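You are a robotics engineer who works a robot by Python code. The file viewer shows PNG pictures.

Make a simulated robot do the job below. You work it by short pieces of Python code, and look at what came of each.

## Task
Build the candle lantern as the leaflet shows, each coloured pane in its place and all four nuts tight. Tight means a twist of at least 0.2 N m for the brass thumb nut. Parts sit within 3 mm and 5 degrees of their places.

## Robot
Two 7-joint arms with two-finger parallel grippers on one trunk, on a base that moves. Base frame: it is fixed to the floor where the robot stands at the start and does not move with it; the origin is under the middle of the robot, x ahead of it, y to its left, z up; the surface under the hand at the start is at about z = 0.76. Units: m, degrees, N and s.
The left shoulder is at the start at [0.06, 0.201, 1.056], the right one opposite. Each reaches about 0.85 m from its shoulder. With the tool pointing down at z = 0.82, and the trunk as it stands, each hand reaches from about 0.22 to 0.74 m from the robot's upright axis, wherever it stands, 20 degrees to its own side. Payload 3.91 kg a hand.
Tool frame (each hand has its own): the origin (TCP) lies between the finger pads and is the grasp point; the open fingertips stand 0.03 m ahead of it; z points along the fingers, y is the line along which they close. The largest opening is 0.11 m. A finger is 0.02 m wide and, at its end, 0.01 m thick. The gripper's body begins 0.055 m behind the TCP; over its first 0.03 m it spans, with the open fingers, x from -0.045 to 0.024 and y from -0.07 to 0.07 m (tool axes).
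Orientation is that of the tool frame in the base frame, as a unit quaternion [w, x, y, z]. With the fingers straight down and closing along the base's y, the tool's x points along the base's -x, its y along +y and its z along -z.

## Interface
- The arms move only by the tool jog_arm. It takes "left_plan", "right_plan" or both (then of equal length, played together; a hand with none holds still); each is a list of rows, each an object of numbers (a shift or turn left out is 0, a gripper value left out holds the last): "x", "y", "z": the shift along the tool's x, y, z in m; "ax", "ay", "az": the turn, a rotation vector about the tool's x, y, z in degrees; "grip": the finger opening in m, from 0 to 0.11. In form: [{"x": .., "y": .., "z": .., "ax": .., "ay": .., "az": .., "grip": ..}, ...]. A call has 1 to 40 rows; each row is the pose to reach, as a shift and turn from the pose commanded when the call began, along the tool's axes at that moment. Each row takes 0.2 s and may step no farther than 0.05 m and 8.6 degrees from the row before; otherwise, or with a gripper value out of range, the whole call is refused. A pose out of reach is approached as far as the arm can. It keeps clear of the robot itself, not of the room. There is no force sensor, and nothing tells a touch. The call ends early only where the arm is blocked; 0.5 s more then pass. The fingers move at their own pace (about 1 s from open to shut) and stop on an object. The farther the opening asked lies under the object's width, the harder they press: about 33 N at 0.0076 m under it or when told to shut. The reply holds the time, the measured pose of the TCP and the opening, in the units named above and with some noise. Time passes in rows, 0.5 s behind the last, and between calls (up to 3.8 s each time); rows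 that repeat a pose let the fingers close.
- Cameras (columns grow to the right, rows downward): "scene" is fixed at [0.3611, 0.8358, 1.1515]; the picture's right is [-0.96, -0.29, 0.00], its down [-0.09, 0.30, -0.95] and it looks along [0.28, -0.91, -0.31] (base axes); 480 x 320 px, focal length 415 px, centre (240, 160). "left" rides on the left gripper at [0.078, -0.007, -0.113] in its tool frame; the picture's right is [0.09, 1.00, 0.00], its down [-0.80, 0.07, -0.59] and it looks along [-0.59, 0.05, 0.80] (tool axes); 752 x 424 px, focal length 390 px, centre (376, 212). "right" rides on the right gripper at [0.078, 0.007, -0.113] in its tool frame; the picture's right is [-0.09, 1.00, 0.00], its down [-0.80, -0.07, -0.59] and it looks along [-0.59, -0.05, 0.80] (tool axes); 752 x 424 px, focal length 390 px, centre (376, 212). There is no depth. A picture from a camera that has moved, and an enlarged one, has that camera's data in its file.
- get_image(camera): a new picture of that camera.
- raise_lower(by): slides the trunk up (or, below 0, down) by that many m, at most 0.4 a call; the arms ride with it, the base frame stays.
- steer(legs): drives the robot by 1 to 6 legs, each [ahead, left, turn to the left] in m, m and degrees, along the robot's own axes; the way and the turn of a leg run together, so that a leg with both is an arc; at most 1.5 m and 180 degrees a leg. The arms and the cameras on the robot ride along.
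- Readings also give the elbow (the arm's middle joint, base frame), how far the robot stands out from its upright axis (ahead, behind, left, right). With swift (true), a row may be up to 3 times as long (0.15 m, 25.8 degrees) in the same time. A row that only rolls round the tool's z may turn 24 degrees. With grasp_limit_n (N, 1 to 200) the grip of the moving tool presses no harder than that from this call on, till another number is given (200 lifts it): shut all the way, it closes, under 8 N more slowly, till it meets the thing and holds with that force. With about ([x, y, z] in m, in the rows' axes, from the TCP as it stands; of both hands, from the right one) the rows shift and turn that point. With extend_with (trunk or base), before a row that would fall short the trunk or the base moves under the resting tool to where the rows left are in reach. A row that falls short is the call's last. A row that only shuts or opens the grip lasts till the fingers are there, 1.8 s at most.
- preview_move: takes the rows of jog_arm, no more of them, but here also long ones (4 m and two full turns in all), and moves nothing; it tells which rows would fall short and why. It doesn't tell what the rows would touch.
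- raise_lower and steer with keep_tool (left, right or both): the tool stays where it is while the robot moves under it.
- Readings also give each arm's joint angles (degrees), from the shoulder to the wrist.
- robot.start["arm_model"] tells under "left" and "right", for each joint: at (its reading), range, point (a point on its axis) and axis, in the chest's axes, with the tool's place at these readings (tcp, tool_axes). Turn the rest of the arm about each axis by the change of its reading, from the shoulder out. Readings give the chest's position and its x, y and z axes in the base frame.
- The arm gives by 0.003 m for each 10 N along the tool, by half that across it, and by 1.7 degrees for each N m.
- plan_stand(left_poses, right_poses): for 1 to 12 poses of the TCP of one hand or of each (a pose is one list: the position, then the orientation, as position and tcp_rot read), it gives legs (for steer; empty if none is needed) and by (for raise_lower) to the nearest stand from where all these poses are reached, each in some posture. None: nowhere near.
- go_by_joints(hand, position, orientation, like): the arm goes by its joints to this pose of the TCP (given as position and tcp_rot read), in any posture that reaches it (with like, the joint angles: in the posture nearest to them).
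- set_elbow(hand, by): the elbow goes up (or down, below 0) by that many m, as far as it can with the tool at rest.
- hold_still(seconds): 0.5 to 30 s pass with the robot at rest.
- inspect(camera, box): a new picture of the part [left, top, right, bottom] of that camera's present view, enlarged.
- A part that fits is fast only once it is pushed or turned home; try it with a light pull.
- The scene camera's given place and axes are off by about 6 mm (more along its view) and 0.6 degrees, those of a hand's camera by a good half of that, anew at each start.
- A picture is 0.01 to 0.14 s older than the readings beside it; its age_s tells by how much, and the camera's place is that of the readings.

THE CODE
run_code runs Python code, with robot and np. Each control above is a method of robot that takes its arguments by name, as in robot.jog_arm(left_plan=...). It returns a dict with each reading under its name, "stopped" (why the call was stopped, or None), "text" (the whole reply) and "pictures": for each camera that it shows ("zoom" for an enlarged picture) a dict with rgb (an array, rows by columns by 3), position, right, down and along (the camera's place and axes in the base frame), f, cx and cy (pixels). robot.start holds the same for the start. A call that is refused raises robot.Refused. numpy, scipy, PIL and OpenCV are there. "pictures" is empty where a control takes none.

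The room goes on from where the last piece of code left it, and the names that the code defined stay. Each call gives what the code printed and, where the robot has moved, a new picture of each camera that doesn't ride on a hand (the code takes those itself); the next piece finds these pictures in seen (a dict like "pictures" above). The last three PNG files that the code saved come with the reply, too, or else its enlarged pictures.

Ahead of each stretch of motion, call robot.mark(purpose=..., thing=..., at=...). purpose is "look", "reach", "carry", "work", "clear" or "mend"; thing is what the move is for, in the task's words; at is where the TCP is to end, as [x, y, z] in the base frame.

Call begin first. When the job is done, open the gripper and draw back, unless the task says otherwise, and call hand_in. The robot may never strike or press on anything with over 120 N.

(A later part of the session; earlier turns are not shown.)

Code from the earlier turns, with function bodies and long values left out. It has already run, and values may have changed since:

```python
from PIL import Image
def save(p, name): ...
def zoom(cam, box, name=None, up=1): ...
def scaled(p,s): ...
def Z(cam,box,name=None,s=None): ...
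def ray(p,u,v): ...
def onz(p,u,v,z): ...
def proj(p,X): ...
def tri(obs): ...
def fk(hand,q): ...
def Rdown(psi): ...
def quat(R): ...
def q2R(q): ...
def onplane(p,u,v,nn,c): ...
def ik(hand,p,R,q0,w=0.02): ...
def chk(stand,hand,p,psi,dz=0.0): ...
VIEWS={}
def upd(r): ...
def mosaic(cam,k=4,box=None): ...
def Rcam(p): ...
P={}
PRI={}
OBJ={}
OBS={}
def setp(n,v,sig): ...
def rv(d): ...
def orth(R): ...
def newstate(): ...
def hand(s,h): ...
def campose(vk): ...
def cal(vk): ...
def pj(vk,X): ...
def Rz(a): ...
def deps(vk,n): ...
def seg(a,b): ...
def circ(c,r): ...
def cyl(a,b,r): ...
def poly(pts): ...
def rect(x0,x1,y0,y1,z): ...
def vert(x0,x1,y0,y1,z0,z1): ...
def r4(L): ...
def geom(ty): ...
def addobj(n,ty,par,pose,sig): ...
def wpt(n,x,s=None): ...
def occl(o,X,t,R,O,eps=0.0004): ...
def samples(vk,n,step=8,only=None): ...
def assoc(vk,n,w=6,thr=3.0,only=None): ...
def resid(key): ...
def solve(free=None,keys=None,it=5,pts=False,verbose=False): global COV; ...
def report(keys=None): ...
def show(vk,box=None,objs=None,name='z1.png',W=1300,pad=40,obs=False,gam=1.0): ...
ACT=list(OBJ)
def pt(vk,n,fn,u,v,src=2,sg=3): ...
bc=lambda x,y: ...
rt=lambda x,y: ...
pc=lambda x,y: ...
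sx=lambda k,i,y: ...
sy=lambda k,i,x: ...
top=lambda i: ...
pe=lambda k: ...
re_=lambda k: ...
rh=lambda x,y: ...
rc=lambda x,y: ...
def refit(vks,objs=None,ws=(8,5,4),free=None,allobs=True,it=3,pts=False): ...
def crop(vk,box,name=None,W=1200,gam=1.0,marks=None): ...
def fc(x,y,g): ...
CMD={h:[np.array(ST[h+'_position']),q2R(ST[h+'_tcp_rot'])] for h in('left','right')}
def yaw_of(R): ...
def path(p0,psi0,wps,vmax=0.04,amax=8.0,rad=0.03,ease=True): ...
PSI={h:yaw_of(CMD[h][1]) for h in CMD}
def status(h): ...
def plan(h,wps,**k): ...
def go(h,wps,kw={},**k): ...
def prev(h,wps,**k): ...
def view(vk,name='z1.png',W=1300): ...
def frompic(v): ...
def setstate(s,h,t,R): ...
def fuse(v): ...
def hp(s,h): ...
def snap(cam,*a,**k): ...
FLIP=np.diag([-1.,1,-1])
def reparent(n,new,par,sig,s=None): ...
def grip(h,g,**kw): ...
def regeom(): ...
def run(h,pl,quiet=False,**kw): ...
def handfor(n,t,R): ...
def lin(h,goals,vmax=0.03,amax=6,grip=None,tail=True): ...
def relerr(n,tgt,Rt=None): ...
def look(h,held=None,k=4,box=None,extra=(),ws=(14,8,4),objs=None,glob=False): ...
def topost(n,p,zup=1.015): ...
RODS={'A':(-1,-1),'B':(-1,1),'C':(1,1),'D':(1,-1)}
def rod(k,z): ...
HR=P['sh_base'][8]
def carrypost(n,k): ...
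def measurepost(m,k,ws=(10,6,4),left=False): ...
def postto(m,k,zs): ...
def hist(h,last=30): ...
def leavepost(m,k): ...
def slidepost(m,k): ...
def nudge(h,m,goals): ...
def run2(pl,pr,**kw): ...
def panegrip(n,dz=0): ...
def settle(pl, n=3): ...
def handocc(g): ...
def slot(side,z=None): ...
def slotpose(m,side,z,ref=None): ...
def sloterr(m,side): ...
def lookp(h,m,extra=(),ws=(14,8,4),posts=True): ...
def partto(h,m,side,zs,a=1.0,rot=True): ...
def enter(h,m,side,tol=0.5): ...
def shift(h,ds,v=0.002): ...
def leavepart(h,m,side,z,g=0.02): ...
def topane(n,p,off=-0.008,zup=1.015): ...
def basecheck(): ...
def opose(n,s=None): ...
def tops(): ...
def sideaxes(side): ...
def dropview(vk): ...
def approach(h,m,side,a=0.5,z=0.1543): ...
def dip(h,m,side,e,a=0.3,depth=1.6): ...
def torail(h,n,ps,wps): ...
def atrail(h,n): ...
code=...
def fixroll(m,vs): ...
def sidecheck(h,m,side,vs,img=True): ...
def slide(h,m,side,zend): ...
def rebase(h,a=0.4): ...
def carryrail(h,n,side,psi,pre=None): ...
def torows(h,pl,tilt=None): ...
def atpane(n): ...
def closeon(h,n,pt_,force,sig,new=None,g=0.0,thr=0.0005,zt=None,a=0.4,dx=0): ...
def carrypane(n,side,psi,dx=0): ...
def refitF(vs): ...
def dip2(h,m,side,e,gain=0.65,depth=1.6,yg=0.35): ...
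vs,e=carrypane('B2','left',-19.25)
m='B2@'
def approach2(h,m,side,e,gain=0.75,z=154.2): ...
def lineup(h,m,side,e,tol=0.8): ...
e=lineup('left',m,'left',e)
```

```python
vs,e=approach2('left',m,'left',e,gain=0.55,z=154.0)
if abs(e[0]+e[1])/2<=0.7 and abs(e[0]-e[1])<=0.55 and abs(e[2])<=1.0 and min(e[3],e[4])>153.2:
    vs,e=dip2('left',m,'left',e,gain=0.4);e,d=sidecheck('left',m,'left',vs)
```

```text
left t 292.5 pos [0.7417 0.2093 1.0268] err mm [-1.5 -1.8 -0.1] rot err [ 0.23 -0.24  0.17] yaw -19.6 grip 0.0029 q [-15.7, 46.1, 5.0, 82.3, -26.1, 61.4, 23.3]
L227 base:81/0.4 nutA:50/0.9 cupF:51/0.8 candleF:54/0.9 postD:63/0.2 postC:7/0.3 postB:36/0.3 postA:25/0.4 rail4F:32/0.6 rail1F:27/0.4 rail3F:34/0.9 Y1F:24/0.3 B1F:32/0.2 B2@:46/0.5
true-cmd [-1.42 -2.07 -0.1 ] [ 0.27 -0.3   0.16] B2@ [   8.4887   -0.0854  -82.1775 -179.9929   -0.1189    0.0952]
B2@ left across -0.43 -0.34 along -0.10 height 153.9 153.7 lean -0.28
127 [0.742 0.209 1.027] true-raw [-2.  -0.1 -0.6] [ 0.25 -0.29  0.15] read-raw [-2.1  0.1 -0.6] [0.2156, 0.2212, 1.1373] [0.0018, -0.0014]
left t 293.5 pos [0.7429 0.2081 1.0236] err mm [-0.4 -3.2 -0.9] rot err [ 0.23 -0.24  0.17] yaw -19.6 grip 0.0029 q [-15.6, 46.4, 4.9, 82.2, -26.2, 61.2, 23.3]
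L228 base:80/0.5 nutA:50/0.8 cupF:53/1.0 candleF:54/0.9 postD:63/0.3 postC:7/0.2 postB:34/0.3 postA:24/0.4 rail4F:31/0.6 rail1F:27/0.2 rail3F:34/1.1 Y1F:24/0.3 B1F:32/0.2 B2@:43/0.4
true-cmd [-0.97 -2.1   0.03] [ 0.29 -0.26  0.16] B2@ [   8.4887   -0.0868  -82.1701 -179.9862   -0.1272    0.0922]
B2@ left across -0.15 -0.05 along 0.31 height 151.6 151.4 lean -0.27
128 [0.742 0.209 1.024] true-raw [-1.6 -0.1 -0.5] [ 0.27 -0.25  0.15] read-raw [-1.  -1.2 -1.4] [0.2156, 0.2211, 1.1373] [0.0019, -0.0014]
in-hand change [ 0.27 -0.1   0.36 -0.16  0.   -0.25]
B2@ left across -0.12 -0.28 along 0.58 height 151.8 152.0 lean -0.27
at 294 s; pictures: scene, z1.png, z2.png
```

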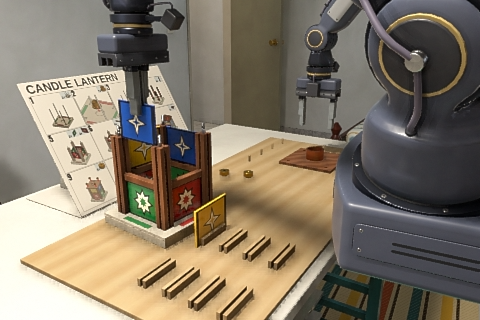

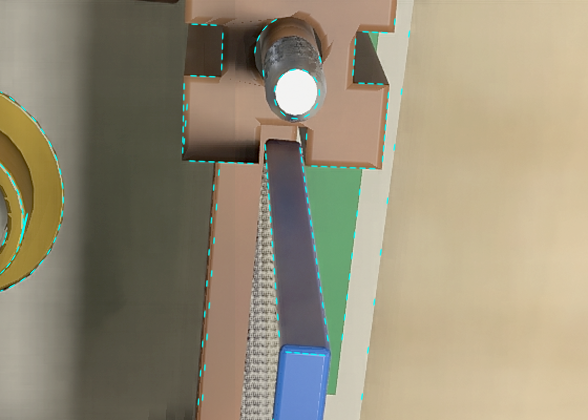

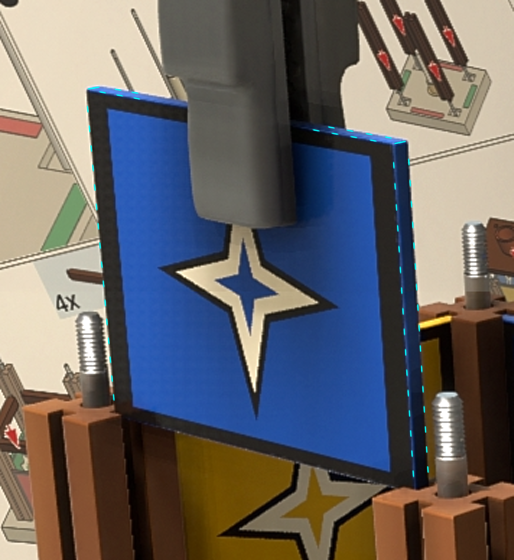

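```python
vs,e=slide('left',m,'left',0.082)
if max(e[3],e[4])<83.0:
    p=leavepart('left',m,'left',0.082)
    n='Y2';ps=P[n][3]-180;g=wpt(n,[0,0,0.0697+0.012])+Rz(ps)@[-0.002,0,0];robot.mark(purpose='reach',thing='yellow pane',at=list(g))
    pl=plan('left',[([*p[:2],1.02],PSI['left']),([*g[:2],1.02],ps),(g+[0,0,0.11],ps)],rad=0.02,vmax=0.035,ease=False)+[(g+[0,0,dz],ps,None) for dz in(0.088,0.066,0.046,0.028,0.014,0.006,0.002,0)]
    run('left',pl);vs=atpane(n)
else: show(vs[0],[0,0,752,300],name='z2.png',gam=0.7,W=800)
```

```text
left t 295.9 pos [0.7403 0.2102 0.9542] err mm [-1.8  0.2  0.2] rot err [-0.34  0.27 -0.16] yaw -19.7 grip 0.0029 q [-13.6, 52.8, 3.1, 84.6, -27.7, 51.8, 24.1]
L229 base:55/0.5 cupF:47/1.9 candleF:39/1.6 postD:7/0.6 postB:58/0.6 postA:8/2.7 rail4F:27/0.3 rail1F:1/2.9 rail2F:17/2.1 rail3F:33/1.8 B1F:7/0.8 B2@:8/0.9
true-cmd [-0.77  0.66  0.93] [-0.33 -0.   -0.  ] B2@ [   8.5465   -0.129   -82.0252 -180.0543   -0.1155    0.0267]
B2@ left across 0.04 0.11 along -1.03 height 82.2 82.1 lean 0.30
129 [0.741 0.211 0.955] true-raw [-2.3  0.7  0.3] [-0.13 -0.14  0.1 ] read-raw [-3.3  0.3 -0.4] [0.2157, 0.2211, 1.1373] [0.0018, -0.0014]
left t 301.5 pos [0.6212 0.197  0.848 ] err mm [ 0.6 -0.6 -1.6] rot err [-0.16  0.02  0.15] yaw -104.0 grip 0.0198 q [-12.0, 60.7, 9.4, 106.4, -57.0, 33.0, -24.3]
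L231 base:83/0.3 Y2:79/0.4 candleF:5/0.5 postB:35/1.0 rail2F:20/0.6
hand corr [ 0.7065  0.3328  0.7952  0.0341  0.0646 -0.0435] true-cmd [ 0.95  0.95 -0.35] [-0.12  0.1   0.05]
pane in hand [  3.1195  -0.6804 -21.359 ] -0.05334138084123197
131 [0.622 0.199 0.849] true-raw [-0.5  1.  -0.9] [ 0.08 -0.04  0.15] read-raw [-0.9 -0.5 -2.1] [0.2155, 0.2211, 1.1373] [0.0017, -0.0015]
at 302 s; pictures: scene, z1.png
```

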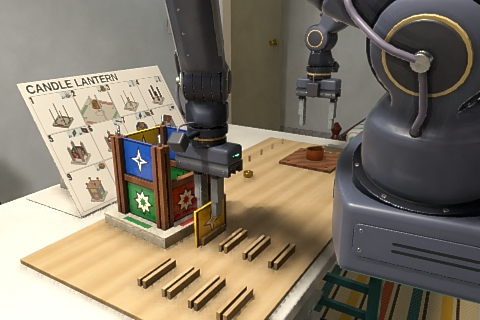

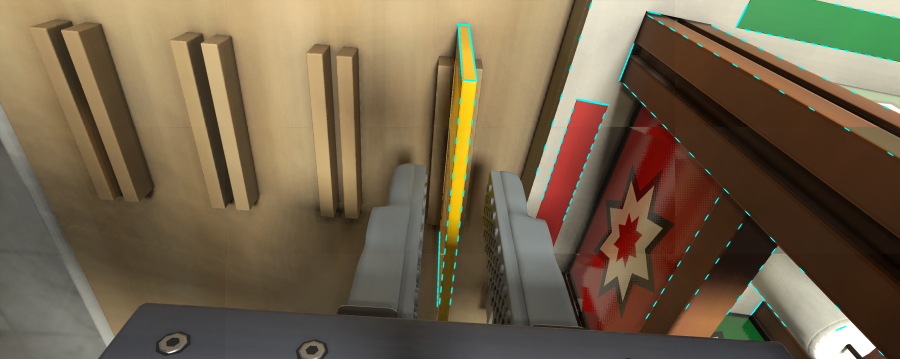

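```python
vs,e=carrypane('Y2','near',-109.25);m='Y2@'
```

```text
left t 303.5 pos [0.6207 0.1988 0.8489] err mm [-0.2 -0.1 -0.5] rot err [-0.18 -0.06  0.15] yaw -104.0 grip 0.003 q [-12.0, 60.6, 9.3, 106.7, -57.1, 32.6, -24.1]
left t 307.0 pos [0.6803 0.1757 1.0289] err mm [-0.9 -0.6  0.3] rot err [ 0.01 -0.06 -0.34] yaw -109.7 grip 0.003 q [-8.9, 45.2, 24.9, 91.9, -40.0, 63.0, -48.0]
L233 base:105/0.7 cupF:53/1.5 candleF:54/0.2 postD:66/0.2 postC:42/0.3 postB:24/1.3 postA:13/1.2 rail4F:34/0.3 rail2F:29/1.4 rail3F:30/0.4 Y1F:32/0.4 B1F:18/0.2 B2F:24/1.2 Y2@:48/0.2
S233 base:24/0.4 postD:10/0.4 postB:34/0.3 postA:31/0.4 Y1F:8/0.5 B2F:3/0.3 Y2@:66/0.4
true-cmd [ 0.04 -0.25  0.73] [ 0.04 -0.1  -0.21] Y2@ [  3.0062   0.0623 -81.382  180.078   -0.0295   0.2388]
Y2@ near across -0.04 -0.35 along -0.14 height 157.0 157.4 lean 0.09
133 [0.681 0.176 1.029] true-raw [-0.5  1.   0. ] [ 0.1  -0.13 -0.11] read-raw [-1.4  0.7 -0.5] [0.2155, 0.2212, 1.1372] [0.0018, -0.0014]
post tops {'A': [0.31, 0.16, 0.09], 'B': [0.04, -0.15, 2.18], 'C': [0.33, -0.53, 0.14], 'D': [-0.38, 0.27, -0.58]}
at 307 s; pictures: scene, z1.png, z2.png
```

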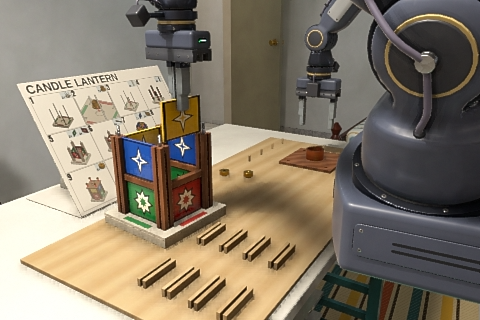

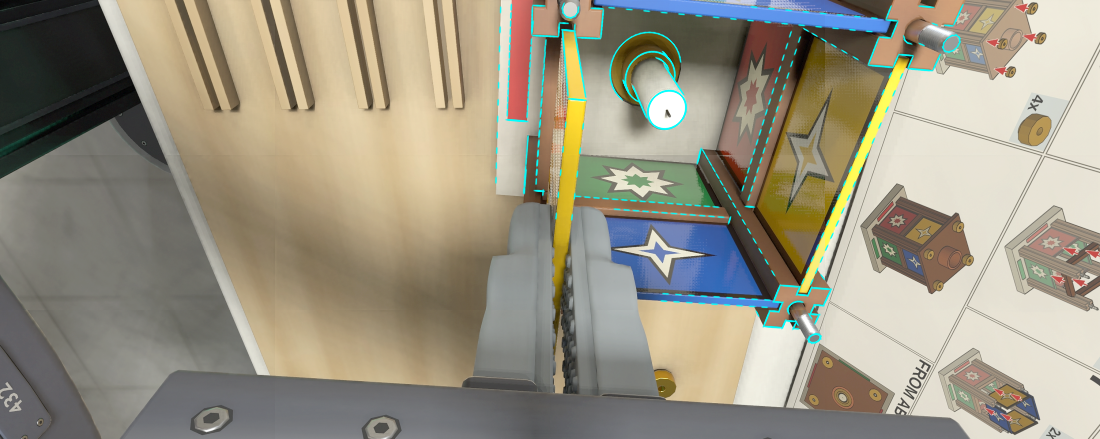

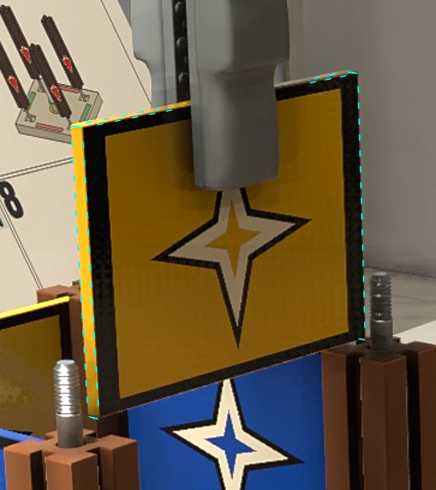

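```python
vs,e=dip2('left',m,'near',e,gain=0.4,yg=0);e,d=sidecheck('left',m,'near',vs)
```

```text
left t 308.2 pos [0.6821 0.1765 1.0233] err mm [1.  0.2 0.5] rot err [ 0.01 -0.06 -0.34] yaw -109.7 grip 0.003 q [-8.9, 45.8, 24.5, 92.2, -40.4, 62.1, -47.7]
L234 base:109/0.7 cupF:53/1.4 candleF:53/0.2 postD:65/0.3 postC:44/0.3 postB:26/0.3 postA:11/1.1 rail4F:34/0.5 rail2F:29/1.0 rail3F:26/0.4 Y1F:32/0.5 B1F:18/0.3 B2F:27/1.3 Y2@:45/0.2
true-cmd [ 0.22 -0.35 -0.01] [ 0.07 -0.05 -0.24] Y2@ [  3.0005   0.0427 -81.3832 180.0509  -0.0308   0.2402]
Y2@ near across -0.02 -0.38 along -0.04 height 150.5 150.8 lean 0.04
134 [0.681 0.176 1.023] true-raw [-0.3  0.9 -0.7] [ 0.14 -0.09 -0.14] read-raw [ 0.4  1.4 -0.2] [0.2156, 0.2211, 1.1372] [0.0018, -0.0014]
in-hand change [ 0.01  0.03  0.22  0.04  0.01 -0.05]
Y2@ near across -0.09 -0.39 along -0.04 height 150.7 151.0 lean 0.05
at 308 s; pictures: scene, z1.png, z2.png
```

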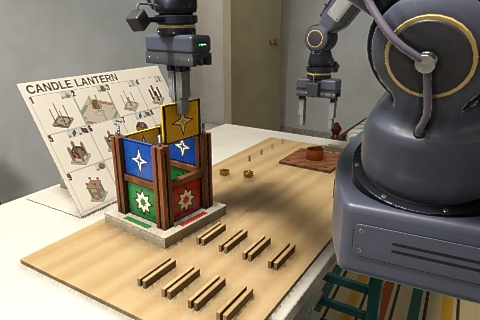

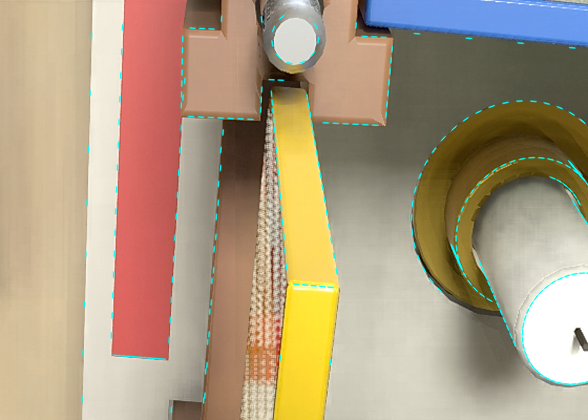

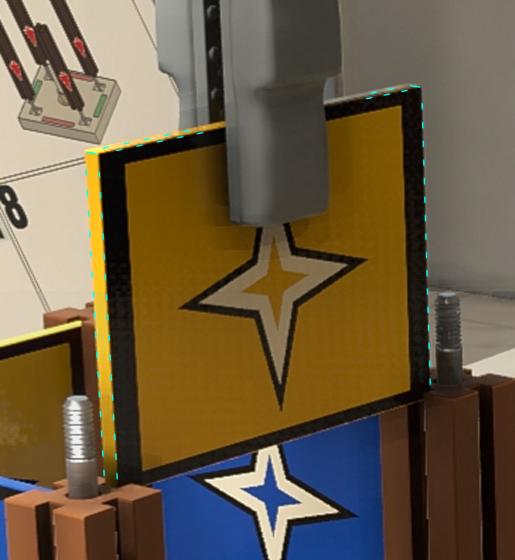

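```python
vs,e=slide('left',m,'near',0.082)
if max(e[3],e[4])<83.0:
    p=leavepart('left',m,'near',0.082,g=0.016)
    pl=plan('left',[([*p[:2],1.04],PSI['left']),([0.70,0.42,1.17],-19)],rad=0.03,vmax=0.04)
    rf=opose('roof')[0];g=rf+[0,0,0.0425];ps=P['roof'][3]+90
    CMD['right']=[hand(106,'right')[0]*0.5+CMD['right'][0]*0.5,CMD['right'][1]]
    robot.mark(purpose='reach',thing='roof',at=list(g))
    pr=plan('right',[(g+[0,0,0.012],ps,0.066)],vmax=0.02)+[(g+[0,0,dz],ps,None) for dz in(0.006,0.002,0)]
    run2(pl,[(CMD['right'][0],PSI['right'],None)]*max(0,len(pl)-len(pr))+pr)
    vr=look('right',ws=(30,16,8,4));s=newstate();print('roof in hand',(hand(s,'right')[1]@FLIP).T@(wpt('roof',[0,0,0.0])-hand(s,'right')[0])*1000,(P['roof'][3]-yaw_of(hand(s,'right')[1])+45)%90-45)
    vl=look('left',ws=(20,10,5,4));refitF(vl)
    show(vr[0],[0,0,752,300],name='z1.png',W=900);show(vl[0],[0,30,330,260],name='z2.png',W=1300)
else: show(vs[0],[0,0,752,300],name='z2.png',gam=0.7,W=800)
```

```text
left t 310.5 pos [0.6812 0.1761 0.9537] err mm [ 0.  -0.3  0.4] rot err [ 0.09 -0.12 -0.3 ] yaw -109.7 grip 0.003 q [-8.6, 52.7, 20.4, 94.2, -45.1, 53.2, -44.7]
L235 base:68/0.4 cupF:60/2.0 candleF:61/1.2 postD:15/1.9 postC:46/0.9 postB:46/1.0 postA:1/3.6 rail4F:32/0.7 rail1F:4/0.2 rail2F:11/2.8 rail3F:20/0.6 Y1F:28/0.4 B2F:30/1.6 Y2@:10/0.5
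true-cmd [-0.25 -0.1   0.9 ] [ 0.11 -0.34 -0.15] Y2@ [  3.0001   0.0722 -81.3149 180.0865  -0.0223   0.2282]
Y2@ near across 0.01 -0.21 along 0.16 height 81.9 82.3 lean 0.28
135 [0.681 0.176 0.954] true-raw [-0.7  0.8  0.2] [ 0.21 -0.35 -0.2 ] read-raw [-0.4  0.6 -0.4] [0.2155, 0.2211, 1.1372] [0.0017, -0.0014]
left t 315.3 pos [0.7001 0.4205 1.1686] err mm [ 0.1  0.5 -1.4] rot err [-0.24 -0.08 -0.11] yaw -19.1 grip 0.0163 q [3.0, 14.9, 6.6, 90.4, -22.1, 76.8, -1.4]
right t 315.3 pos [ 0.4999 -0.2956  0.8082] err mm [-0.5  2.6 -2.2] rot err [ 0.02  0.16 -0.01] yaw 75.5 grip 0.0658 q [51.4, 46.9, 10.0, 99.1, -49.4, 28.6, -86.9]
R237 roof:170/0.5
hand corr [-0.4068 -0.5972  1.0238  0.0011  0.0455 -0.0318] true-cmd [-1.14  1.37 -0.35] [ 0.05  0.18 -0.07]
roof in hand [ -1.0455  -1.59   -42.1452] 0.07000714540174613
L237 base:172/0.2 nutA:9/0.8 candleF:16/0.4 postD:46/0.2 postC:58/0.4 postB:79/0.4 postA:60/0.4 rail4F:22/0.7 rail1F:33/2.0 rail2F:30/1.5 rail3F:26/1.2 Y1F:32/0.1 B1F:32/0.1 B2F:32/0.6 Y2F:32/2.0
hand corr [ 0.1585 -0.5929  0.4015  0.0392 -0.019   0.008 ] true-cmd [-0.69 -0.27 -0.23] [-0.19 -0.12 -0.18]
cupF [ 0.1 -0.2 -4.7  0.  -1.9 -0.2]; candleF [-0.2  0.6 -0.2  0.  -0.1  0.1]; R2F [54.9  0.   0.2 90.2  0.1  0.1]; G2F [ -0.  -54.7   0.3  -0.2   0.1   0.4]; G1F [ 0. 55. -0.  0.  0.  0.]; R1F [-54.7  -0.   -0.1  89.9  -0.1   0.2]; rail4F [55.  -0.1 70.3 89.7 -0.1 -0.2]; rail1F [ 1.  54.8 69.5 -0.2 -2.1  0. ]; rail2F [-54.3  -0.1  70.1  90.1   0.1   0. ]; rail3F [  0.1 -54.7  70.4   0.    1.   -0.3]; Y1F [55.6 -0.2 82.  89.6  0.1 -0.1]; B1F [ -0.  -54.8  82.    0.3  -0.3   0.1]; B2F [ 0.  55.1 82.  -0.3 -0.  -0.2]; Y2F [-54.8  -0.   82.5  89.8   0.1   0.1];
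at 315 s; pictures: scene, z1.png, z2.png
```

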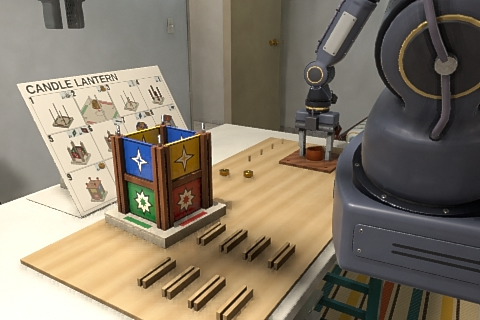

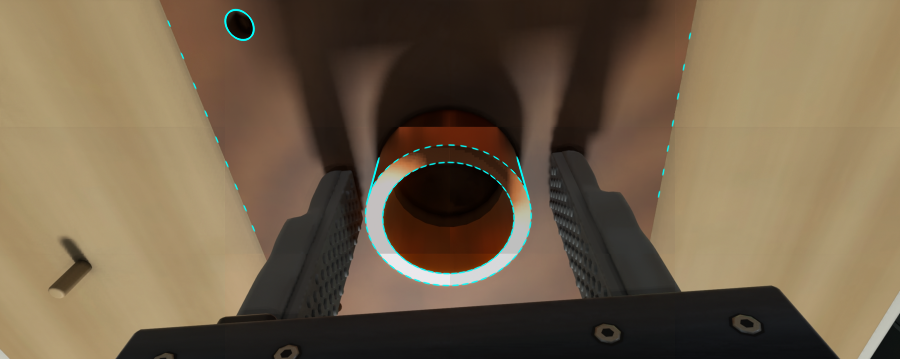

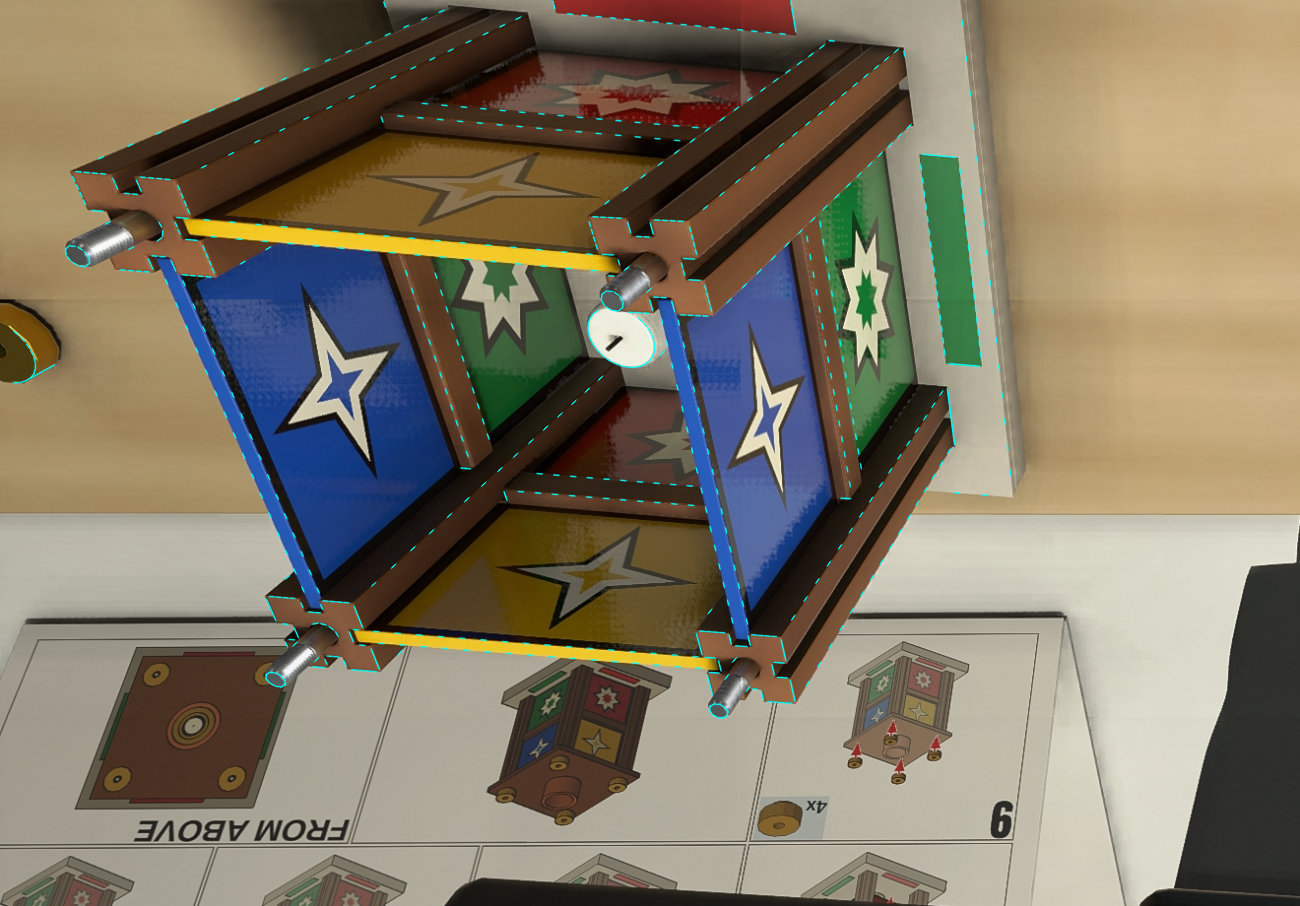

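```python
closeon('right','roof',[0,0,0.02],30,[0.001,0.0005,0.001,3,0.3,1],a=0.6);m='roof@';p=CMD['right'][0];print(P[m])
def roofpose(z):
    t,R=opose('base');return t+[0,0,z],R
t,R=handfor(m,*roofpose(HR+0.004));ps=yaw_of(R);print(t,ps)
robot.mark(purpose='carry',thing='roof',at=list(t-[0,0,0.0236]))
hi=t[2]+0.018
pl=plan('right',[(p+[0,0,0.10],PSI['right']),([0.61,-0.09,hi],ps),(np.r_[t[:2],hi],ps),(t+[0,0,0.008],ps)],rad=0.03,vmax=0.033)
pl+=[(t+[0,0,dz],ps,None,R@Rdown(ps).T) for dz in(0.005,0.003,0.0015,0.0006,0)]
r=robot.preview_move(right_plan=torows('right',pl[:40]));assert 'every row is in reach' in r['text'],r['text']
run('right',pl)
def lookroof(ws=(24,12,6,4),m='roof@'):
    vs=[snap('right',4),snap('left',4,[0,30,376,240]),snap('scene',6,objs=[m],pad=8)];s=newstate()
    for w in ws:
        keys=[(vk,n) for vk in vs for n in VIEWS[vk]['objs'] if assoc(vk,n,w)]
        solve(free=[hp(s,'left'),hp(s,'right'),m],keys=keys+[k for k in OBS if k[1]==m and k not in keys],it=3)
    report(keys);print(m,P[m]*[1e3,1e3,1e3,1,1,1]);hist('right',1)
    tb,Rb=opose('base');E={}
    for k,(x,y) in RODS.items():
        E[k]=Rb.T@(wpt(m,[x*0.055,y*0.055,0],s)-rod(k,HR))*1000
    print({k:np.round(v,2).tolist() for k,v in E.items()});relerr(m,tb+[0,0,HR]);return vs,E
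vs,E=lookroof()
show(vs[0],[0,0,752,300],name='z1.png',W=900);show(vs[1],[0,60,330,260],name='z2.png',W=1100);show(vs[2],None,[m,'base'],name='z3.png',W=1100)
```

```text
right t 316.6 pos [ 0.5007 -0.2968  0.81  ] err mm [-0.1  0.5  0. ] rot err [ 0.07  0.05 -0.01] yaw 75.4 grip 0.0497 q [51.4, 47.0, 10.1, 98.9, -49.3, 28.8, -87.1]
[ -0.001   -0.0001  -0.0421 -89.93    -0.189    0.0056]
[0.7323 0.1562 1.0097] 70.68189247243313
right t 322.7 pos [0.7307 0.1563 1.0098] err mm [-1.6  0.1  0.1] rot err [-0.2   0.01  0.1 ] yaw 70.8 grip 0.0497 q [-12.6, 56.4, 24.0, 76.0, -41.4, 67.4, -29.4]
R239 roof@:167/0.6
L239 base:90/0.2 postC:38/0.5 postB:58/0.4 postA:32/0.5 rail1F:33/1.4 rail2F:30/1.3 roof@:152/0.2
S239 base:6/0.3 postC:32/0.2 postA:37/0.5 Y1F:8/0.3 B1F:10/0.8 B2F:21/0.4 Y2F:25/0.7 roof@:155/0.2
roof@ [ -1.435   -0.1766 -42.1445 -89.9343  -0.1824  -0.0174]
139 [0.731 0.156 1.01 ] true-raw [-1.  -0.9  0.5] [-0.06  0.03  0.34] read-raw [-1.2 -0.7  0.2] [0.2166, 0.2242, 1.1401] [0.0023, 0.0003]
{'A': [-0.85, -1.28, 4.41], 'B': [-1.26, -1.28, 4.15], 'C': [-1.26, -0.86, 4.5], 'D': [-0.85, -0.86, 4.77]}
roof@ off mm (base axes) [-1.05 -1.07  4.46] lean deg [-0.19  0.14] yaw rel 0.22
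at 323 s; pictures: scene, z1.png, z2.png, z3.png
```

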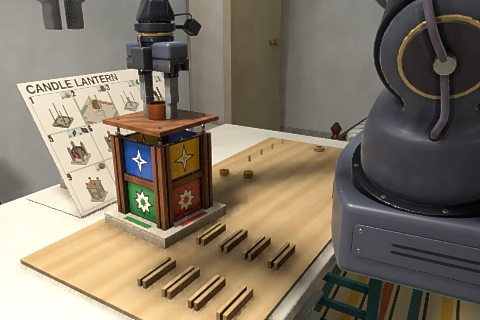

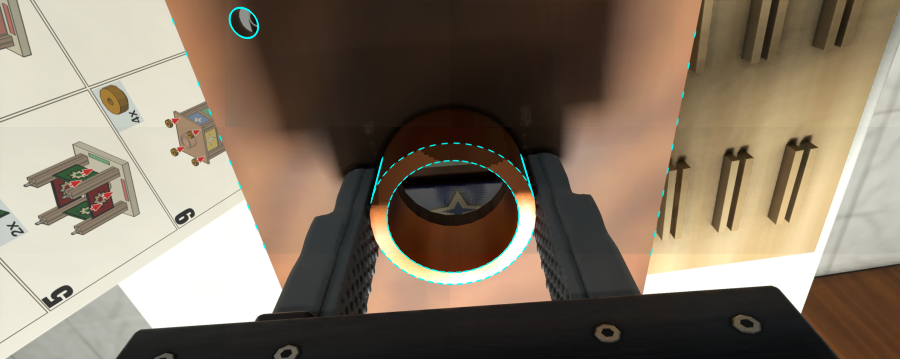

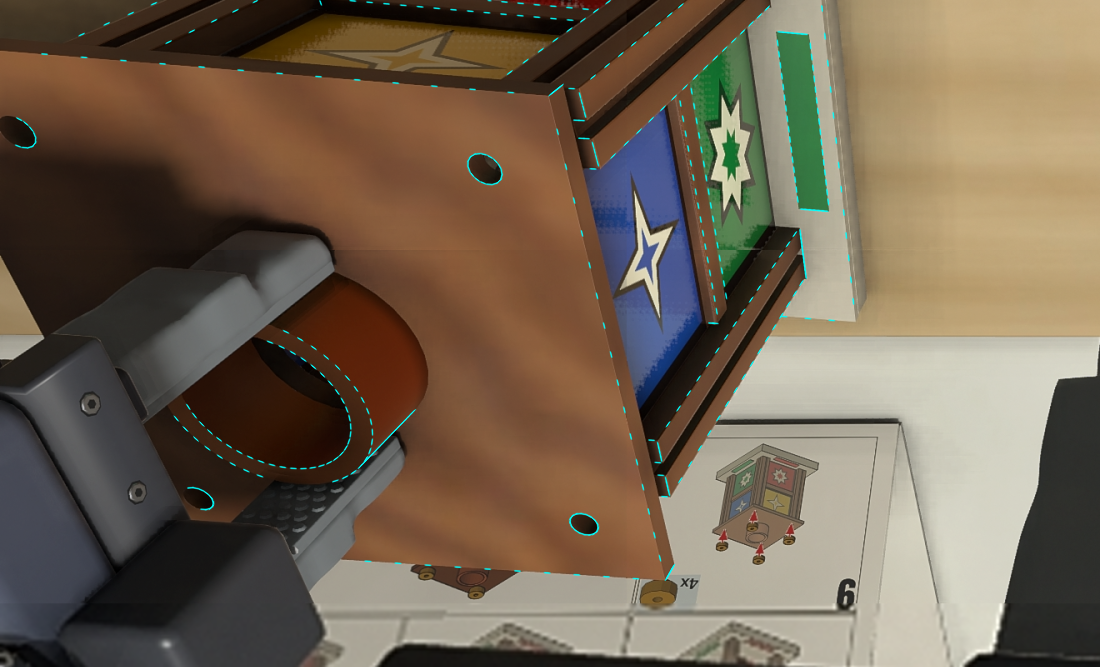

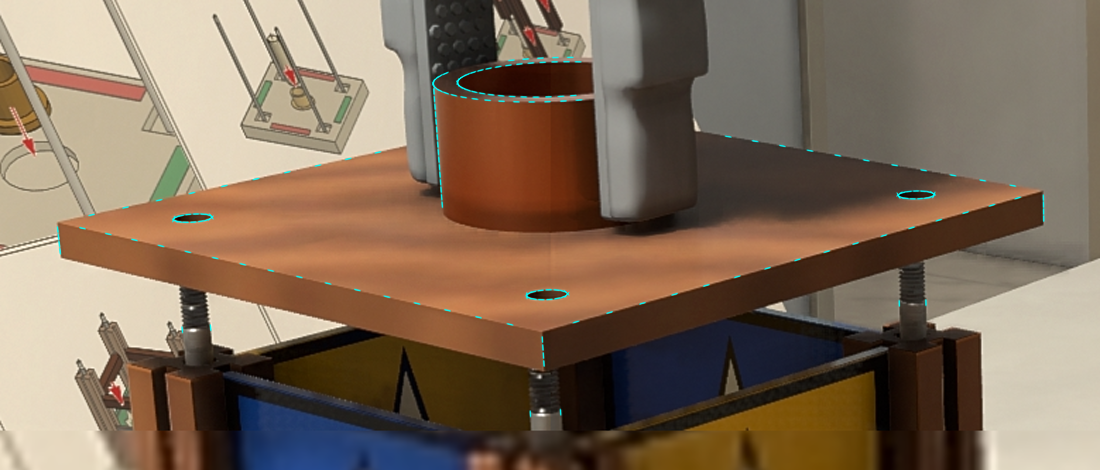

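```python
Rb=opose('base')[1];dd=Rb@[0.00095,0.00095,0]
p,R=CMD['right'];R2=Rz(-0.08)@R
run('right',lin('right',[(p+dd+[0,0,-0.002],R2,0.001),(p+dd+[0,0,-0.0078],R2,0.0016)]))
vs,E=lookroof((10,6,4));show(vs[2],None,[m,'base'],name='z3.png',W=1000)
```

```text
right t 324.6 pos [0.733  0.1581 1.0023] err mm [-0.5  1.3  0.4] rot err [-0.29 -0.06 -0.14] yaw 70.5 grip 0.0497 q [-12.6, 57.5, 23.6, 75.5, -41.5, 66.8, -29.1]
R240 roof@:167/0.6
L240 base:90/0.2 postC:32/0.7 postB:48/0.4 postA:32/0.6 rail1F:33/1.1 rail2F:30/1.3 roof@:150/0.2
S240 base:2/0.3 postC:35/0.5 postB:25/0.5 postA:39/0.5 B1F:2/1.9 B2F:30/0.6 Y2F:30/1.2 roof@:155/0.2
roof@ [ -1.4318  -0.1785 -42.1446 -89.9325  -0.1817  -0.021 ]
140 [0.733 0.157 1.002] true-raw [ 0.2 -0.6  0.5] [-0.1   0.11 -0.02] read-raw [-0.1  0.5  0.5] [0.2166, 0.2243, 1.1401] [0.0023, 0.0003]
{'A': [0.68, 0.76, -3.27], 'B': [1.12, 0.76, -3.65], 'C': [1.12, 0.32, -3.42], 'D': [0.68, 0.32, -3.03]}
roof@ off mm (base axes) [ 0.9   0.54 -3.34] lean deg [-0.12  0.2 ] yaw rel -0.23
at 325 s; pictures: scene, z3.png
```

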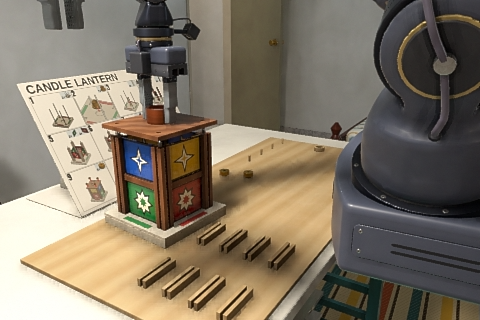

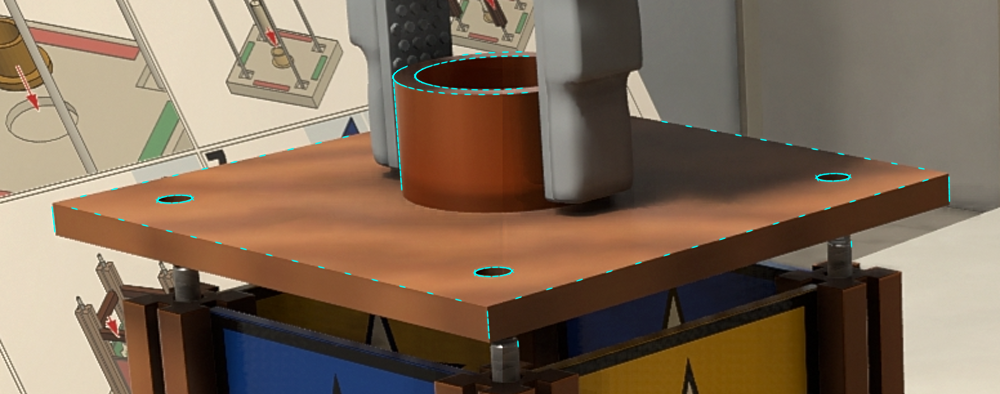

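```python
dd=Rb@[-0.00045,-0.00025,0];p,R=CMD['right']
run('right',lin('right',[(p+dd+[0,0,-0.013],R,0.004),(p+dd+[0,0,-0.0172],R,0.002)]))
vs,E=lookroof((10,6,4));print('roof underside over base top',(opose(m,newstate())[0]-opose('base')[0])[2]);show(vs[2],None,[m,'base'],name='z3.png',W=1000)
```

```text
right t 326.4 pos [0.7332 0.1583 0.9859] err mm [0.2 1.6 1.2] rot err [-0.04 -0.02  0.02] yaw 70.6 grip 0.0497 q [-12.2, 58.8, 23.0, 76.1, -42.1, 64.8, -28.9]
R241 base:10/0.5 roof@:149/0.5
L241 base:120/0.2 nutA:9/0.5 postC:28/0.9 postB:41/0.5 postA:27/0.4 rail1F:33/1.0 rail2F:30/1.4 roof@:140/0.2
S241 base:29/0.5 postC:7/1.2 postB:4/1.5 postA:9/0.4 roof@:138/0.2
roof@ [ -1.4285  -0.1785 -42.1464 -89.9309  -0.1792  -0.0284]
141 [0.733 0.157 0.986] true-raw [ 0.2 -0.2  1.4] [0.12 0.18 0.13] read-raw [0.6 0.8 1.3] [0.2165, 0.2243, 1.1401] [0.0022, 0.0003]
{'A': [0.07, 0.91, -19.57], 'B': [0.22, 0.91, -19.58], 'C': [0.22, 0.77, -19.62], 'D': [0.07, 0.77, -19.61]}
roof@ off mm (base axes) [  0.15   0.84 -19.59] lean deg [0.02 0.01] yaw rel -0.08
roof underside over base top 0.1531300438425628
at 326 s; pictures: scene, z3.png
```

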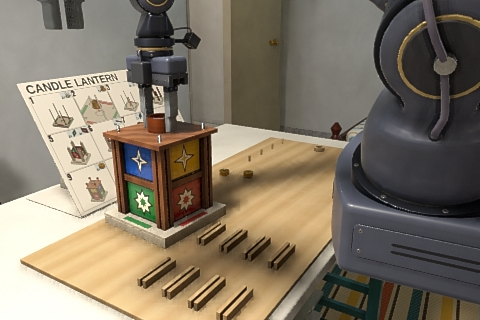

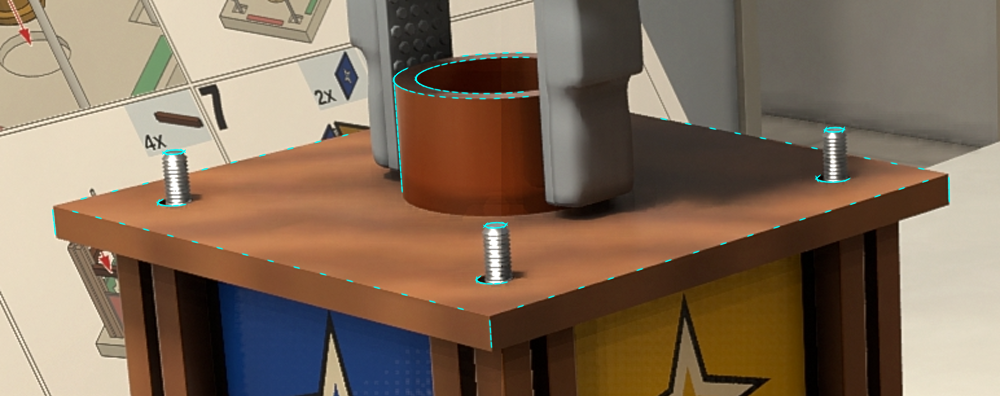

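```python
code=code.replace("    if ty=='cup':","""    if ty=='nut12':
        r,rb,H=s;v=[(r*np.cos(a),r*np.sin(a)) for a in np.radians(15+30*np.arange(12))]
        L=poly([(x,y,H) for x,y in v])+[circ((0,0,H),rb)]+poly([(x,y,0) for x,y in v]);O=[('c',(0,0,H/2),(r*0.975,H/2))]
    if ty=='cup':""");regeom()
setp('sh_nut12',[0.0127,0.0032,0.014],[0.001,0.0005,0.001])
NV={'nutA':['R104','L162','L215','R185','L166'],'nutB':['R146','L159','L215','R183','R1'],'nutD':['R198','L162','R146','L215'],'nutC':['S0','L0']}
for n,vl_ in NV.items():
    for k in list(OBS):
        if k[1]==n: del OBS[k]
    OBJ[n]['type']='nut12';PRI[n][1][3]=30;best=None;p0=P[n].copy()
    for y0 in range(0,30,5):
        P[n]=p0.copy();P[n][3]=y0;PRI[n][0][3]=y0
        for w in(5,3):
            for vk in vl_: assoc(vk,n,w)
            solve(free=[n],keys=[(vk,n) for vk in vl_],it=3)
        r=np.concatenate([resid((vk,n)) for vk in vl_ if (vk,n) in OBS]);c=np.mean(np.log1p(r**2))
        print(n,y0,round(P[n][3]%30,1),round(c,3),end=' | ')
        if best is None or c<best[0]: best=(c,P[n].copy())
    print();P[n]=best[1];PRI[n][0][3]=P[n][3]
    for vk in vl_: assoc(vk,n,4)
solve(free=list(NV)+['sh_nut12'],keys=[k for k in OBS if k[1] in NV],it=4)
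for n in NV: print(n,P[n],opose('base')[1].T@(opose(n)[0]-opose('base')[0]))
print(P['sh_nut12']);show('R198',None,['nutD'],'z1.png',W=900)
for n in('nutC',):
    t=opose(n)[0]
    for ps in(70,-20,-110,160):
        p=CMD['right'][0];pl=plan('right',[(p+[0,0,0.06],70.6),([*t[:2],0.95],ps),(t+[0,0,0.032],ps)],vmax=0.06,amax=15,ease=False)
        print(ps,robot.preview_move(right_plan=torows('right',pl))['text'])
```

```text
nutA 0 6.6 0.476 | nutA 5 11.9 0.423 | nutA 10 12.4 0.448 | nutA 15 12.2 0.432 | nutA 20 13.2 0.41 | nutA 25 19.6 0.458 | 
nutB 0 0.2 0.517 | nutB 5 8.2 0.449 | nutB 10 14.8 0.414 | nutB 15 15.1 0.426 | nutB 20 16.5 0.383 | nutB 25 22.0 0.467 | 
nutD 0 28.4 0.581 | nutD 5 3.9 0.606 | nutD 10 11.1 0.612 | nutD 15 17.3 0.592 | nutD 20 20.8 0.548 | nutD 25 23.6 0.571 | 
nutC 0 0.5 0.277 | nutC 5 0.3 0.31 | nutC 10 4.8 0.357 | nutC 15 21.0 0.302 | nutC 20 26.3 0.291 | nutC 25 0.2 0.28 | 
nutA [ 0.7053 -0.1132  0.     11.6193  0.      0.    ] [ 0.0634 -0.2621 -0.0229]
nutB [ 0.6434 -0.1203  0.     15.5502  0.      0.    ] [ 0.0073 -0.2893 -0.0229]
nutD [ 0.7578  0.0231  0.     21.2295  0.      0.    ] [ 0.0681 -0.1162 -0.0229]
nutC [ 0.382  -0.0521  0.      0.4776  0.      0.    ] [-0.262  -0.3111 -0.0229]
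[0.0127 0.0033 0.014 ]
70 right hand would fall short: row 9, 10, 11 (row 9: the arm would meet the robot's body; short by 0.046 m and 0.0 degrees; the last pose is in reach with the trunk moved by -0.25 m; with extend_with the robot looks for a place from which the rows are in reach)
-20 right hand would fall short: row 9, 10, 11 (row 9: the arm would meet the robot's body; short by 0.029 m and 3.0 degrees; the last pose is in reach with the trunk moved by -0.25 m; with extend_with the robot looks for a place from which the rows are in reach)
-110 right hand would fall short: row 13, 14, 15 (row 13: the arm would meet the robot's body; short by 0.028 m and 214.0 degrees; the last pose is in reach with the trunk moved by -0.25 m; with extend_with the robot looks for a place from which the rows are in reach)
160 right hand would fall short: row 9, 10, 11 (row 9: the arm would meet the robot's body; short by 0.006 m and 1.0 degrees; the last pose is in reach with the trunk moved by -0.15 m; with extend_with the robot looks for a place from which the rows are in reach)
at 326 s; pictures: scene, z1.png
```

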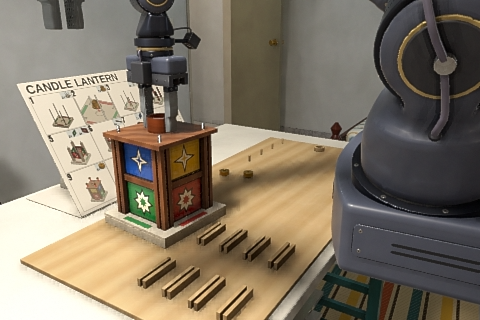

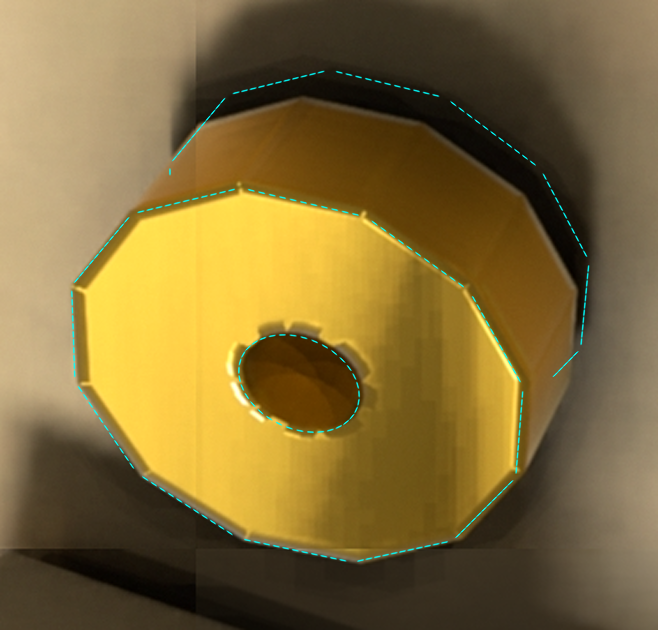

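```python
a=Z('scene',[212,160,260,186],None,2.5);im=(255*(a['rgb']/255.)**0.6).astype(np.uint8);Image.fromarray(im[150:650]).save('z1.png')
crop('S0',[342,186,364,206],'z2.png',W=1000,gam=0.6)
crop('R198',[200,150,240,215],'z3.png',W=1000,gam=0.6)
```

```text
at 326 s; pictures: z1.png, z2.png, z3.png
```

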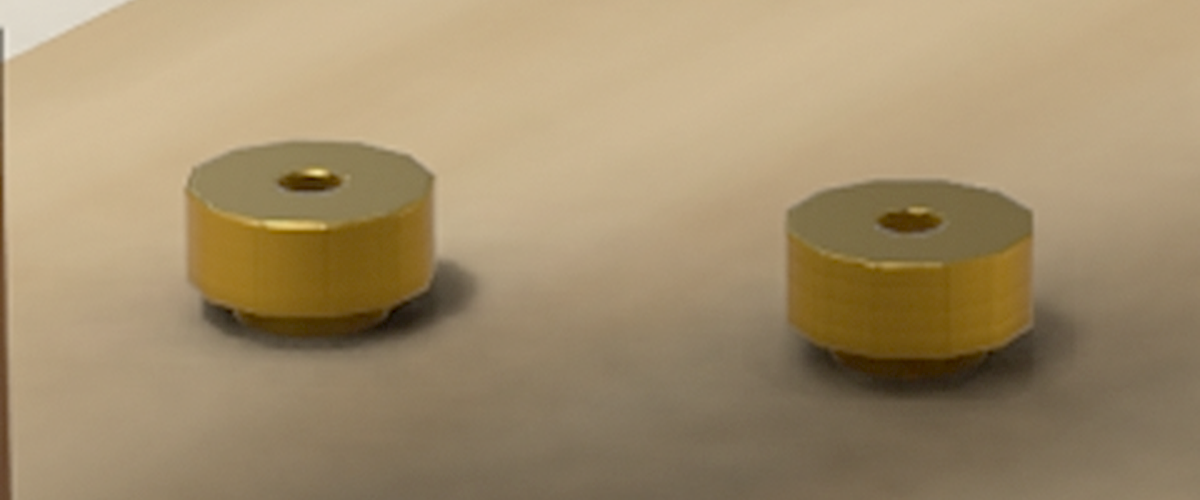

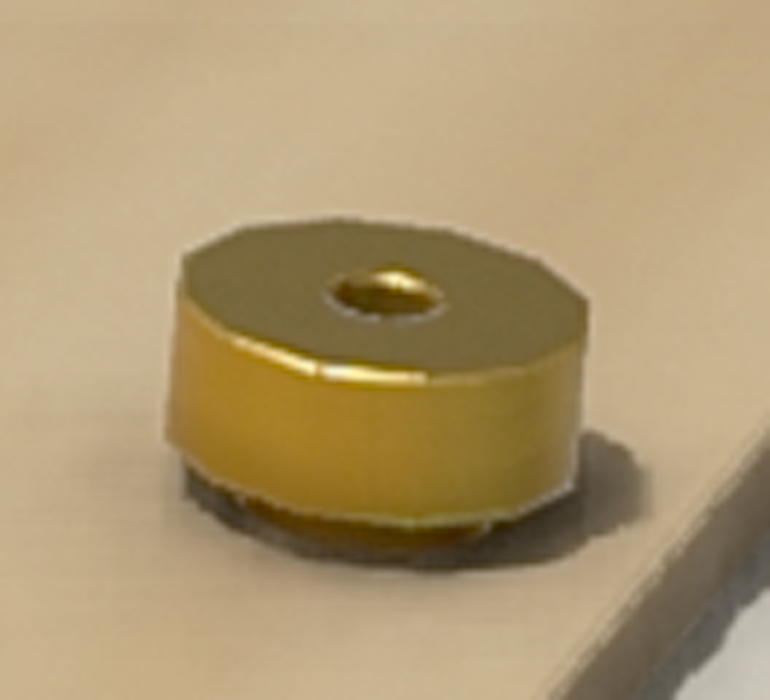

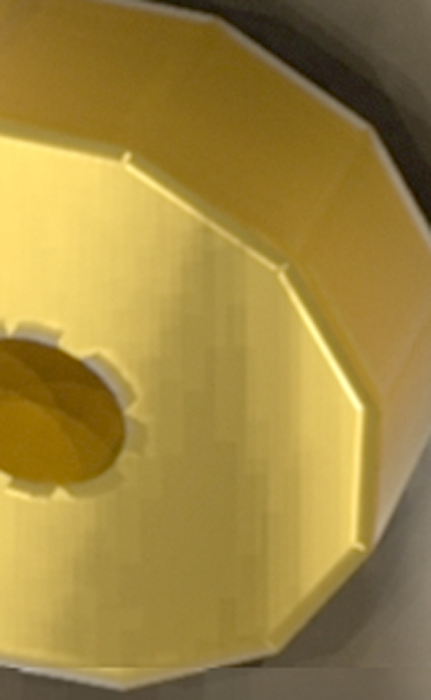

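```python
code=code.replace("+poly([(x,y,0) for x,y in v]);O=[('c',(0,0,H/2),(r*0.975,H/2))]","+poly([(x,y,0.004) for x,y in v])+[circ((0,0,0),0.008),cyl((0,0,0.004),(0,0,H),r*0.988)];O=[('c',(0,0,H/2+0.002),(r*0.975,H/2-0.002)),('c',(0,0,0.002),(0.008,0.0024))]");regeom()
for n,vl_ in NV.items():
    for w in(4,3):
        for vk in vl_: assoc(vk,n,w)
        solve(free=[n],keys=[(vk,n) for vk in vl_],it=4)
solve(free=list(NV)+['sh_nut12'],keys=[k for k in OBS if k[1] in NV],it=4)
for n in NV: print(n,P[n])
print(P['sh_nut12'])
p=CMD['right'][0].copy();robot.mark(purpose='clear',thing='roof',at=[*p[:2],1.03])
grip('right',0.062,quiet=True)
addobj('roofF','roof','base',[0.00015,0.0008,0.153,-0.08,0,0],[0.001,0.001,0.0003,1,0.1,0.1]);ACT.remove('roof@');ACT.append('roofF')
t=opose('nutD')[0];ps=P['nutD'][3]%30+60;f=Rz(ps)@[1,0,0];o=t-f*0.017
robot.mark(purpose='reach',thing='brass thumb nut',at=list(t+[0,0,0.033]))
pl=plan('right',[([*p[:2],1.035],PSI['right']),([*o[:2],1.035],ps,0.035),([*o[:2],0.97],ps)],rad=0.02,vmax=0.03,ease=False)+[(np.r_[o[:2],z],ps,None) for z in(0.948,0.926,0.905,0.885,0.866,0.848,0.833,0.824,0.820,0.819)]
r=robot.preview_move(right_plan=torows('right',pl));assert 'every row is in reach' in r['text'],r['text']
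run('right',pl)
vs=look('right',ws=(20,10,5,4));s=newstate();print('nut in hand',(hand(s,'right')[1]@FLIP).T@(wpt('nutD',[0,0,0.0])-hand(s,'right')[0])*1000,(P['nutD'][3]-yaw_of(hand(s,'right')[1])+15)%30-15)
show(vs[0],[0,0,752,300],name='z1.png',W=900);Z('left',[0,100,190,240],'z2.png');Z('scene',[140,80,230,150],'z3.png',2)
```

```text
nutA [ 0.7053 -0.1131  0.     11.9757  0.      0.    ]
nutB [ 0.6433 -0.1203  0.     15.715   0.      0.    ]
nutD [ 0.7577  0.0231  0.     22.2872  0.      0.    ]
nutC [ 0.3821 -0.0518  0.     -1.7403  0.      0.    ]
[0.0128 0.0033 0.014 ]
right t 331.4 pos [0.7551 0.0061 0.8176] err mm [-0.3 -0.2 -1.4] rot err [-0.15  0.17 -0.31] yaw 82.0 grip 0.0349 q [7.2, 71.9, 17.8, 72.3, -52.1, 49.9, -53.1]
R243 nutD:144/1.2
hand corr [ 0.1322 -0.4656  0.7855  0.0181 -0.0117 -0.002 ] true-cmd [ 0.14 -1.02  0.4 ] [-0.15  0.12 -0.33]
nut in hand [ 18.1407   0.2848 -51.497 ] 0.33277076474654166
at 331 s; pictures: scene, z1.png, z2.png, z3.png
```

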